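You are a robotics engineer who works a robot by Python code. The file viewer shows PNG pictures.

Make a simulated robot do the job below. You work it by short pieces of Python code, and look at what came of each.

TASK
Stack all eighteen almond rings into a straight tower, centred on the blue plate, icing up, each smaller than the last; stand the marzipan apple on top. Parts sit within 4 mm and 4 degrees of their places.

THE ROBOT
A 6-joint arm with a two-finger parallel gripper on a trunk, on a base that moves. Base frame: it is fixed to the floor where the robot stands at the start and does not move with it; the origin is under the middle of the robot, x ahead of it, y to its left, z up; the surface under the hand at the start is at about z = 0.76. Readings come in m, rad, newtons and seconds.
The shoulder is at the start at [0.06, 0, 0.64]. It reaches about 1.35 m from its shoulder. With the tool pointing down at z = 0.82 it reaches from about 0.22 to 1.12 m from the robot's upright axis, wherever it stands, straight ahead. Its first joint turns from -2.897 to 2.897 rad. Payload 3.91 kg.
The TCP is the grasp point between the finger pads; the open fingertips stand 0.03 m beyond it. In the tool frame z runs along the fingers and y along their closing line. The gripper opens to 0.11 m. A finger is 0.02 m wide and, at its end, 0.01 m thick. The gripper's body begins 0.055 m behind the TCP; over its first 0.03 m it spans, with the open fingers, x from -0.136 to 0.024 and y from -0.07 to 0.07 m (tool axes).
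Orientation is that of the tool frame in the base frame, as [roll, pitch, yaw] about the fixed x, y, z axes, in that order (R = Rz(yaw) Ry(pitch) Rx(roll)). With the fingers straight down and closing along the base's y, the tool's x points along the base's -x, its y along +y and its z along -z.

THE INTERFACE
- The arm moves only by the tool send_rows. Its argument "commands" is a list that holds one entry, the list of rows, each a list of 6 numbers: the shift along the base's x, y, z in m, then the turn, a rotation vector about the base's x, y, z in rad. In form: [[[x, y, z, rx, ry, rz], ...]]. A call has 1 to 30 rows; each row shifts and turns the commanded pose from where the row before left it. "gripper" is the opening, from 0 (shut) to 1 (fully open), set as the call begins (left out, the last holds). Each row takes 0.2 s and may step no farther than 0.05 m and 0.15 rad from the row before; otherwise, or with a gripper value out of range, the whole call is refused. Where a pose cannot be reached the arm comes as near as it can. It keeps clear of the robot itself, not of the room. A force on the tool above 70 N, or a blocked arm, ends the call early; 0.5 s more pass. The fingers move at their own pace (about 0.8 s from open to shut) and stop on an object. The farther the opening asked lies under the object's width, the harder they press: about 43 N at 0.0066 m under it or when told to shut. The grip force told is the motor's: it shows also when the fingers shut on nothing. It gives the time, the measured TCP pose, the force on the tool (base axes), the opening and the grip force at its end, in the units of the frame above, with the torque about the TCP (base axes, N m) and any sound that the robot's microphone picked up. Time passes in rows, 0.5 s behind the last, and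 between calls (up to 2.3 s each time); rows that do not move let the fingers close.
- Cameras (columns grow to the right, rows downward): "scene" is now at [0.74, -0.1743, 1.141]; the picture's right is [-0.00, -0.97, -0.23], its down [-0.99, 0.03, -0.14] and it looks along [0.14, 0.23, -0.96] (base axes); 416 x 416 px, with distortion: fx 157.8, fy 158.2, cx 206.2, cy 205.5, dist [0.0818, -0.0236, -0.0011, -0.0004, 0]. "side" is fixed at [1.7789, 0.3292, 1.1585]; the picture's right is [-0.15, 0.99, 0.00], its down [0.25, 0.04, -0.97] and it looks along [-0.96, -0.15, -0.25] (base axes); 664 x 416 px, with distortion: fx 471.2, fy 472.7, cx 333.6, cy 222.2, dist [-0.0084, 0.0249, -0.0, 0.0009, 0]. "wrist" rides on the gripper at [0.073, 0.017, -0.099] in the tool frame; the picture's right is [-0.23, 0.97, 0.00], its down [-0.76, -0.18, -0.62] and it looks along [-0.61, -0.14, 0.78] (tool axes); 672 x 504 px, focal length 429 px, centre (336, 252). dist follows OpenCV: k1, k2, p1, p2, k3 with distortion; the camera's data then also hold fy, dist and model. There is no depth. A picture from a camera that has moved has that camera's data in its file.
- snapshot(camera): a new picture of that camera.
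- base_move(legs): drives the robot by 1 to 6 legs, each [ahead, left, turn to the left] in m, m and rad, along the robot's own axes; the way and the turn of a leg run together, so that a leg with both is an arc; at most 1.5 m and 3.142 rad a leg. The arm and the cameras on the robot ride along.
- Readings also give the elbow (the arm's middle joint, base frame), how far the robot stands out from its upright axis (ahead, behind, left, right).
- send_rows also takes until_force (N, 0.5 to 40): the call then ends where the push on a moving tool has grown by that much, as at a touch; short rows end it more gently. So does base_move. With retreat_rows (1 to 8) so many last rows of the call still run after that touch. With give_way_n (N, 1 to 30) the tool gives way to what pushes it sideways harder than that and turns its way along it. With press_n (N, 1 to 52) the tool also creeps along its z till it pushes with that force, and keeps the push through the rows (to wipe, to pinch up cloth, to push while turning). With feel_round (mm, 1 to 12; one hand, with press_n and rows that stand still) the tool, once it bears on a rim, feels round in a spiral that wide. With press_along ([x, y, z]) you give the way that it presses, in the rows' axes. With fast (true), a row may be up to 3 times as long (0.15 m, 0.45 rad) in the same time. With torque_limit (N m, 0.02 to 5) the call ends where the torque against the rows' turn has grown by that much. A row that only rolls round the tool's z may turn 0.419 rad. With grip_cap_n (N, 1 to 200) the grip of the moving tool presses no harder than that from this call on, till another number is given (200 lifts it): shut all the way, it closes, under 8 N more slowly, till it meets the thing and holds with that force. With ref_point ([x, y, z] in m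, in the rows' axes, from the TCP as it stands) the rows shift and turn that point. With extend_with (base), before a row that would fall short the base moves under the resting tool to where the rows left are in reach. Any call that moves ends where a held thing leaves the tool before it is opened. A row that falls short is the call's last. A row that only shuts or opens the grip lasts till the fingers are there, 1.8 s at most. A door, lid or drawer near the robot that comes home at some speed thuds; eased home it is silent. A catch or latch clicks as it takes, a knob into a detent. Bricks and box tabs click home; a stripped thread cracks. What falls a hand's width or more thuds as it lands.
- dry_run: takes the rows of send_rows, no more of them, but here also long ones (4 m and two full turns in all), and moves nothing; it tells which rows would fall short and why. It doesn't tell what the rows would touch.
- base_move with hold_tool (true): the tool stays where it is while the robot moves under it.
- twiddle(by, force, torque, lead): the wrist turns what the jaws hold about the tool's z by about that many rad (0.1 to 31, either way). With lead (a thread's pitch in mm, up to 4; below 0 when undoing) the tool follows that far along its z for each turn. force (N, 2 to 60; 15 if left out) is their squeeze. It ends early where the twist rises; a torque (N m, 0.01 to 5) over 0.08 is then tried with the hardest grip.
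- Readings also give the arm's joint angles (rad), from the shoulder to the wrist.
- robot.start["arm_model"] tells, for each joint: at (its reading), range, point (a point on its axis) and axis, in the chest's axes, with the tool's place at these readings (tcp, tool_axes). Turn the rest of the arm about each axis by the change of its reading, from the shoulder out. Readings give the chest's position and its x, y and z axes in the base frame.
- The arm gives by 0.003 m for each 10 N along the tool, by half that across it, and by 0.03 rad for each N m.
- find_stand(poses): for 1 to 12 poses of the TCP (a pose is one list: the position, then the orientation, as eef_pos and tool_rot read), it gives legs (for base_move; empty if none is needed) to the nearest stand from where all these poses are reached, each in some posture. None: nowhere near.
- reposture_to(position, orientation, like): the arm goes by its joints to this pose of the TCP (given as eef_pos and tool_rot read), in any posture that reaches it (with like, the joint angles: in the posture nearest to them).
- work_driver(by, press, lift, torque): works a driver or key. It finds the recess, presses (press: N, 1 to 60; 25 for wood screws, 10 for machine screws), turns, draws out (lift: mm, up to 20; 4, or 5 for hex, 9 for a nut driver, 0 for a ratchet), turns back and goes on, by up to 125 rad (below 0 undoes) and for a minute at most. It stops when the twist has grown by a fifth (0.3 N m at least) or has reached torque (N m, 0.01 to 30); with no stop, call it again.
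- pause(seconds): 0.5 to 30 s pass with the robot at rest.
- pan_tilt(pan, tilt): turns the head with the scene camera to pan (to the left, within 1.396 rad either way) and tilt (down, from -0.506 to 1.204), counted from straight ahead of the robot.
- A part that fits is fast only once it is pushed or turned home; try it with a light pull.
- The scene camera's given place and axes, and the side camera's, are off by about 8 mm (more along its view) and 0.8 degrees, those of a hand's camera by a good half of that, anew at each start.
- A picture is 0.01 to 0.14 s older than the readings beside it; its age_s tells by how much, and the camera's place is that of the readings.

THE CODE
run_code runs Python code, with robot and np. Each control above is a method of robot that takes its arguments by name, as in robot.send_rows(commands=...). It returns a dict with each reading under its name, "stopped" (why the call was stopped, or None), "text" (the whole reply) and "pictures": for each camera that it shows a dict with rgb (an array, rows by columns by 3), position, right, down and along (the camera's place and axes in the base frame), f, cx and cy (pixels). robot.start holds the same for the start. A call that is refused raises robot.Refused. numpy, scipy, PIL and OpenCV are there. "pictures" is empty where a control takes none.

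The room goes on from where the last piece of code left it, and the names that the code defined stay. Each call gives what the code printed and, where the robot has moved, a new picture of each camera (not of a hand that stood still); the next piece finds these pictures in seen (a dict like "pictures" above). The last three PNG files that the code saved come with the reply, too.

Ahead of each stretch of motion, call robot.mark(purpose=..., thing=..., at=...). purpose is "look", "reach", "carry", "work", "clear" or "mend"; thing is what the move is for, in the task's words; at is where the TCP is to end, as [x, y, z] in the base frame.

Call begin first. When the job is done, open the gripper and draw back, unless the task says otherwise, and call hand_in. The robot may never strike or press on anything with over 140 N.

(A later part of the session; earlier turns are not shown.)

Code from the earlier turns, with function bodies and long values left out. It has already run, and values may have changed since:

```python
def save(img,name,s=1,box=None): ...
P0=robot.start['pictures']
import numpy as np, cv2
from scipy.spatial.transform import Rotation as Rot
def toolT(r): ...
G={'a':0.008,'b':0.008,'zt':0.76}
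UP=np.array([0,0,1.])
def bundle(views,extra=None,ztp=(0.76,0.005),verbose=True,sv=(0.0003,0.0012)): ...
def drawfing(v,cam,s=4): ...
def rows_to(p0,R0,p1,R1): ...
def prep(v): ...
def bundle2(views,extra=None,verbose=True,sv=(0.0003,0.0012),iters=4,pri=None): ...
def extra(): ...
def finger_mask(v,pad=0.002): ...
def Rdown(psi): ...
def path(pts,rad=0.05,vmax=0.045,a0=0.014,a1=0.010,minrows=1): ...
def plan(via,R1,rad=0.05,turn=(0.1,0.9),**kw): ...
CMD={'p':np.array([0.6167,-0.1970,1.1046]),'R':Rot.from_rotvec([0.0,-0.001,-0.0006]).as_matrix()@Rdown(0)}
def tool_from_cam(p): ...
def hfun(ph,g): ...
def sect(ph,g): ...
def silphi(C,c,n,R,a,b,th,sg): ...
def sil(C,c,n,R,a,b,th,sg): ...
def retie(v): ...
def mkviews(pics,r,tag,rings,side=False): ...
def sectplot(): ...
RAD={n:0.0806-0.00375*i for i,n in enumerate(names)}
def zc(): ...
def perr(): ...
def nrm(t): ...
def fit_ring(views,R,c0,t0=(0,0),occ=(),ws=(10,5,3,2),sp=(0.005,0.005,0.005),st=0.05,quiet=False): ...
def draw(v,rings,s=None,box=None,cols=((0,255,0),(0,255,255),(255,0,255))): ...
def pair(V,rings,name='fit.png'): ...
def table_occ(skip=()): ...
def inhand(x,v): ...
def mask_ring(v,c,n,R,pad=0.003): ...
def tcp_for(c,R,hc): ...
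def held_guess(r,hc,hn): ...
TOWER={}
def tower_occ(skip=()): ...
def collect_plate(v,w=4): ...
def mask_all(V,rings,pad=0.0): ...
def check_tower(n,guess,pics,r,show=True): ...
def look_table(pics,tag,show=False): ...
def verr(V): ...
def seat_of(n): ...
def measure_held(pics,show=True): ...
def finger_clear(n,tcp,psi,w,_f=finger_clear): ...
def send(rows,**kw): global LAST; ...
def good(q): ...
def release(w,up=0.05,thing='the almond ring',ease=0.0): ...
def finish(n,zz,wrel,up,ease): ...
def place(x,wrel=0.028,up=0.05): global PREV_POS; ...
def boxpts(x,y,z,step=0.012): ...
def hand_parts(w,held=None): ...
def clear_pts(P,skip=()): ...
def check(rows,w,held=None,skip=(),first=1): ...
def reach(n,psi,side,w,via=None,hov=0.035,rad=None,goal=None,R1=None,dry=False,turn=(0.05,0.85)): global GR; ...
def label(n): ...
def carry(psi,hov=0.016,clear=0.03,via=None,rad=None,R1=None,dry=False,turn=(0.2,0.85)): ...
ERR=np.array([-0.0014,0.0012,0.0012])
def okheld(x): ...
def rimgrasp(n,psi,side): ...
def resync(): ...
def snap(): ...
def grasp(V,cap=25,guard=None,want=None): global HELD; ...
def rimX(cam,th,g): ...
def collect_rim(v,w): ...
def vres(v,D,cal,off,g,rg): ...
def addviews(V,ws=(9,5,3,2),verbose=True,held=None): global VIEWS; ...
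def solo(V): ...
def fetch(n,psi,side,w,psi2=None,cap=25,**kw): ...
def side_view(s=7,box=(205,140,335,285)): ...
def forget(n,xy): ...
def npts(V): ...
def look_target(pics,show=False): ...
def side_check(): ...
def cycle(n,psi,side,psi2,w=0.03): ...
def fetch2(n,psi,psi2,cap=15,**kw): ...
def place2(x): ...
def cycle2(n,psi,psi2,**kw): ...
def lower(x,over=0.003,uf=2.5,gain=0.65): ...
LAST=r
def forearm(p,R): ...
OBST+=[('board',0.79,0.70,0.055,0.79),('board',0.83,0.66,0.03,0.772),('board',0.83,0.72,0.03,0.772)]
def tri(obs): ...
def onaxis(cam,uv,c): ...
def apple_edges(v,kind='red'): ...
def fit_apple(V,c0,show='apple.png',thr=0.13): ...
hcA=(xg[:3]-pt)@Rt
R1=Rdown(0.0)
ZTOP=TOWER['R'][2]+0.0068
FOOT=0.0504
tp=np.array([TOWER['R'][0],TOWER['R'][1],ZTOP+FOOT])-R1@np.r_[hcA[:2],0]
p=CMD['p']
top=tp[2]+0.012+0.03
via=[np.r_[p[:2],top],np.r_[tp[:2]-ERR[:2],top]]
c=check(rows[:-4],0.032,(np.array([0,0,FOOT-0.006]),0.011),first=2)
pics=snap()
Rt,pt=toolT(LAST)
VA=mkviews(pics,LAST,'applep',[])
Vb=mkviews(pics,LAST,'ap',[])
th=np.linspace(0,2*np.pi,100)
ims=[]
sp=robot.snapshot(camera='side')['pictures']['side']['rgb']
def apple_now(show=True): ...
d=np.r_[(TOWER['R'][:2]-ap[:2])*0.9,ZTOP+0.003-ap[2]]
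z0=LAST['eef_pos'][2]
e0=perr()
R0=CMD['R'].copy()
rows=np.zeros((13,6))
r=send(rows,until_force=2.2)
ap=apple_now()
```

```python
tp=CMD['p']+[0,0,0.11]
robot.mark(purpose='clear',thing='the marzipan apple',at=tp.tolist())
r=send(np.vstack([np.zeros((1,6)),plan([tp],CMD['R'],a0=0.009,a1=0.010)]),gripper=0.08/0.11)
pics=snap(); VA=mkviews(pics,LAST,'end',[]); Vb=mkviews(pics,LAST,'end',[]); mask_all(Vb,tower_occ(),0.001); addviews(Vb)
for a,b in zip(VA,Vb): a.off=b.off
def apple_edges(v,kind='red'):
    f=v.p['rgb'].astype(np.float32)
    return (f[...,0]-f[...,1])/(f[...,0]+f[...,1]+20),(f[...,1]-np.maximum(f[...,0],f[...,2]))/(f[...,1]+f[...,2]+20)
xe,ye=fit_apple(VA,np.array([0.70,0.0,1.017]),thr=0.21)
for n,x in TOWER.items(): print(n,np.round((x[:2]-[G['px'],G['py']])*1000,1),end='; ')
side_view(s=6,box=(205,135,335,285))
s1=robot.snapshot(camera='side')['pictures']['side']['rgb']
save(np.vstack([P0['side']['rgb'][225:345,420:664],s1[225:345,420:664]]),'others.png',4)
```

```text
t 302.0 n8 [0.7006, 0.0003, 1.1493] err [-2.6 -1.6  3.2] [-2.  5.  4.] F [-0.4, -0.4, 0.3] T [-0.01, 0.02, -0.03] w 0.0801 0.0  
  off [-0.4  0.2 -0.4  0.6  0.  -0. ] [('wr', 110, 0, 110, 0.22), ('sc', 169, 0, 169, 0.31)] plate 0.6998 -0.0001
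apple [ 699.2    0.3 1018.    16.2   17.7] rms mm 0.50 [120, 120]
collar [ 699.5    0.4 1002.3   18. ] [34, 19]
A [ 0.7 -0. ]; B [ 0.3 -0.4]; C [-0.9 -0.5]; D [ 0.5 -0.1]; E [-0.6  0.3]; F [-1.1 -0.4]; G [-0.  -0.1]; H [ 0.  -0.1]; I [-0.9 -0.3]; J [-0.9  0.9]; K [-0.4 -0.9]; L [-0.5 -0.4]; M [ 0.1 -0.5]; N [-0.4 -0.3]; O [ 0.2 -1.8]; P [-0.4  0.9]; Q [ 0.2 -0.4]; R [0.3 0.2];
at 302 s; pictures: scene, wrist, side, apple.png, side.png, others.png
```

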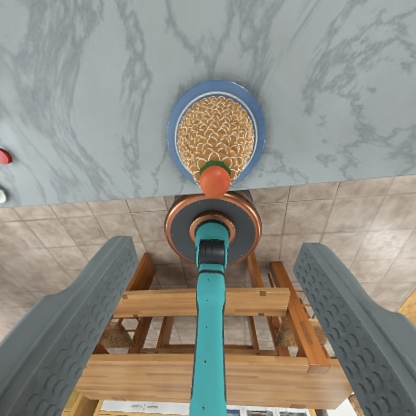

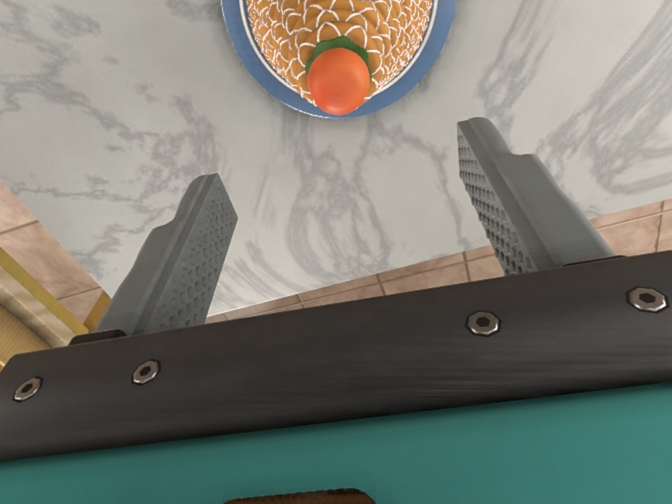

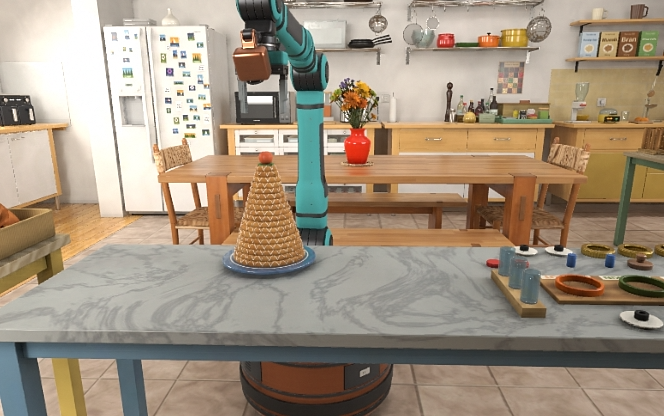

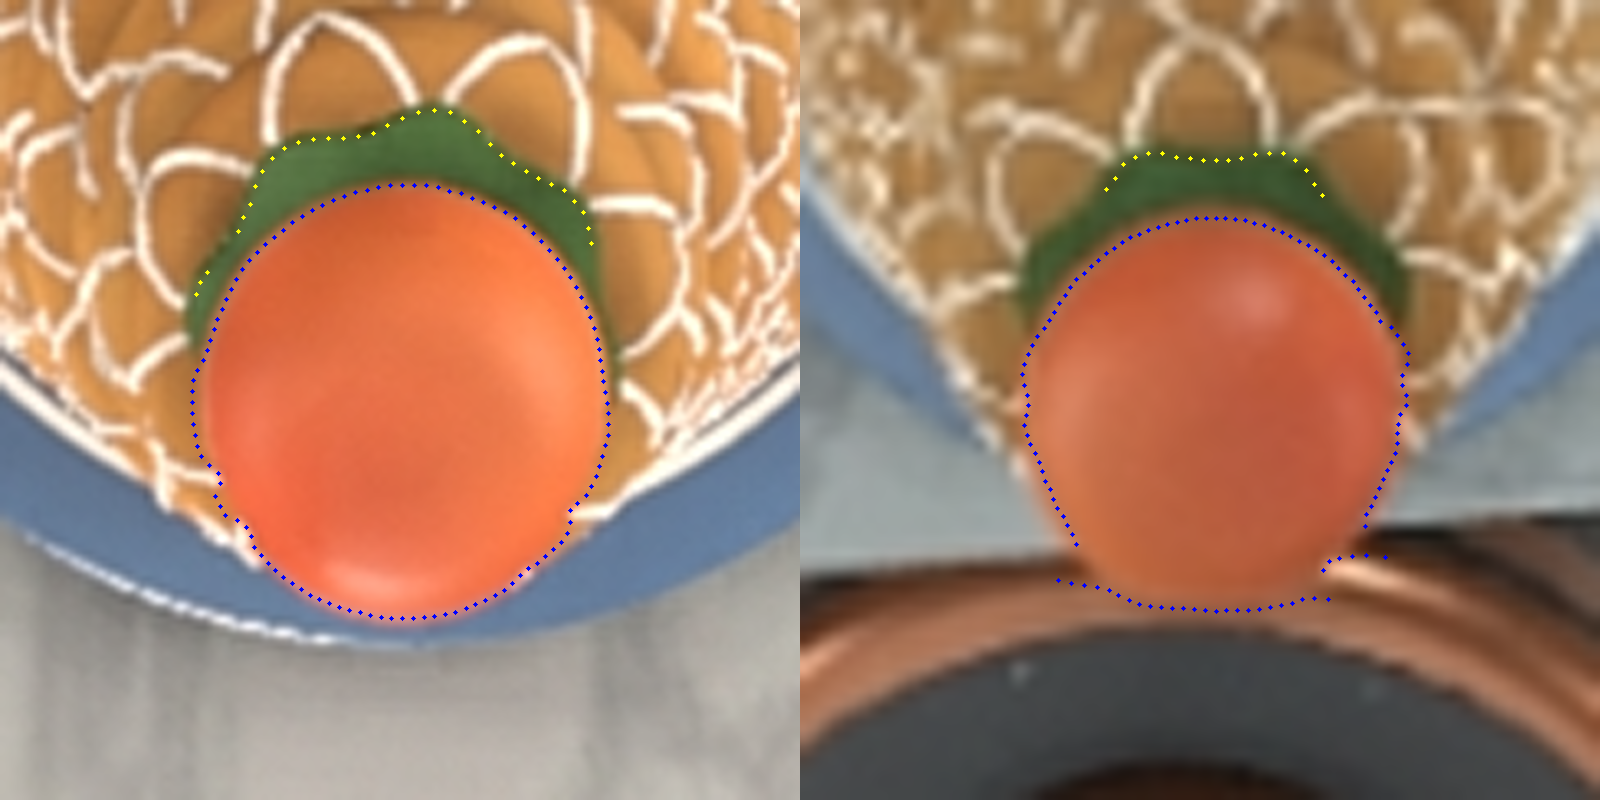

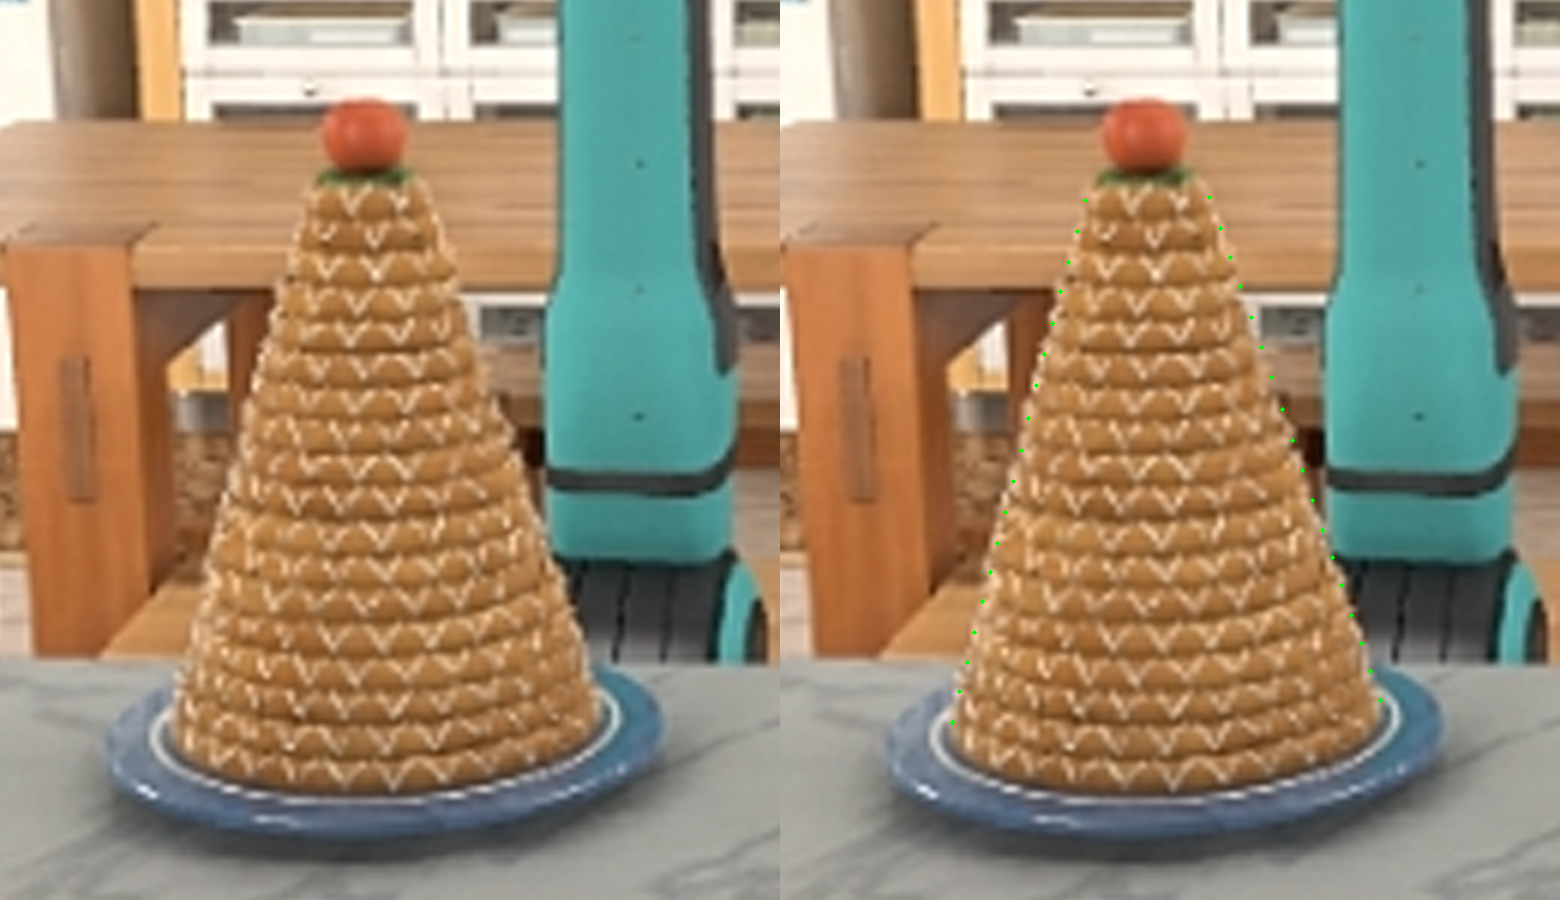

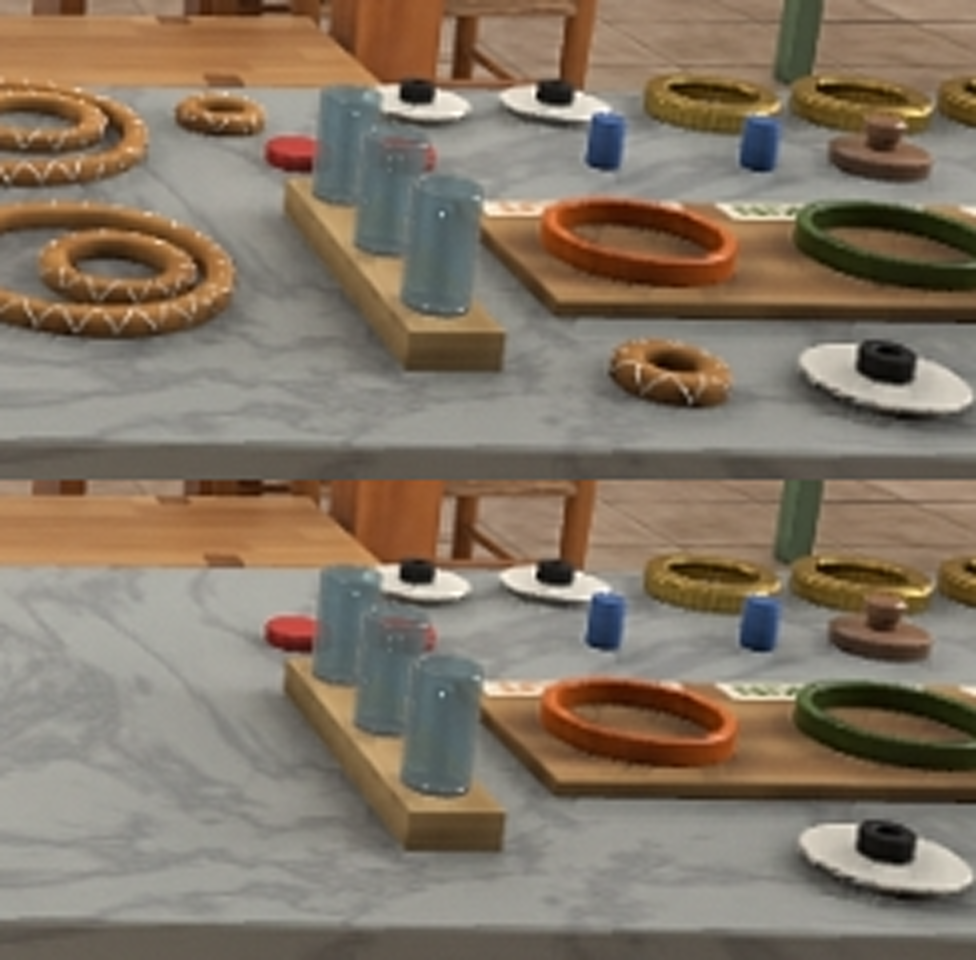

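Request:
hand_in()

```text
Handed in.
```

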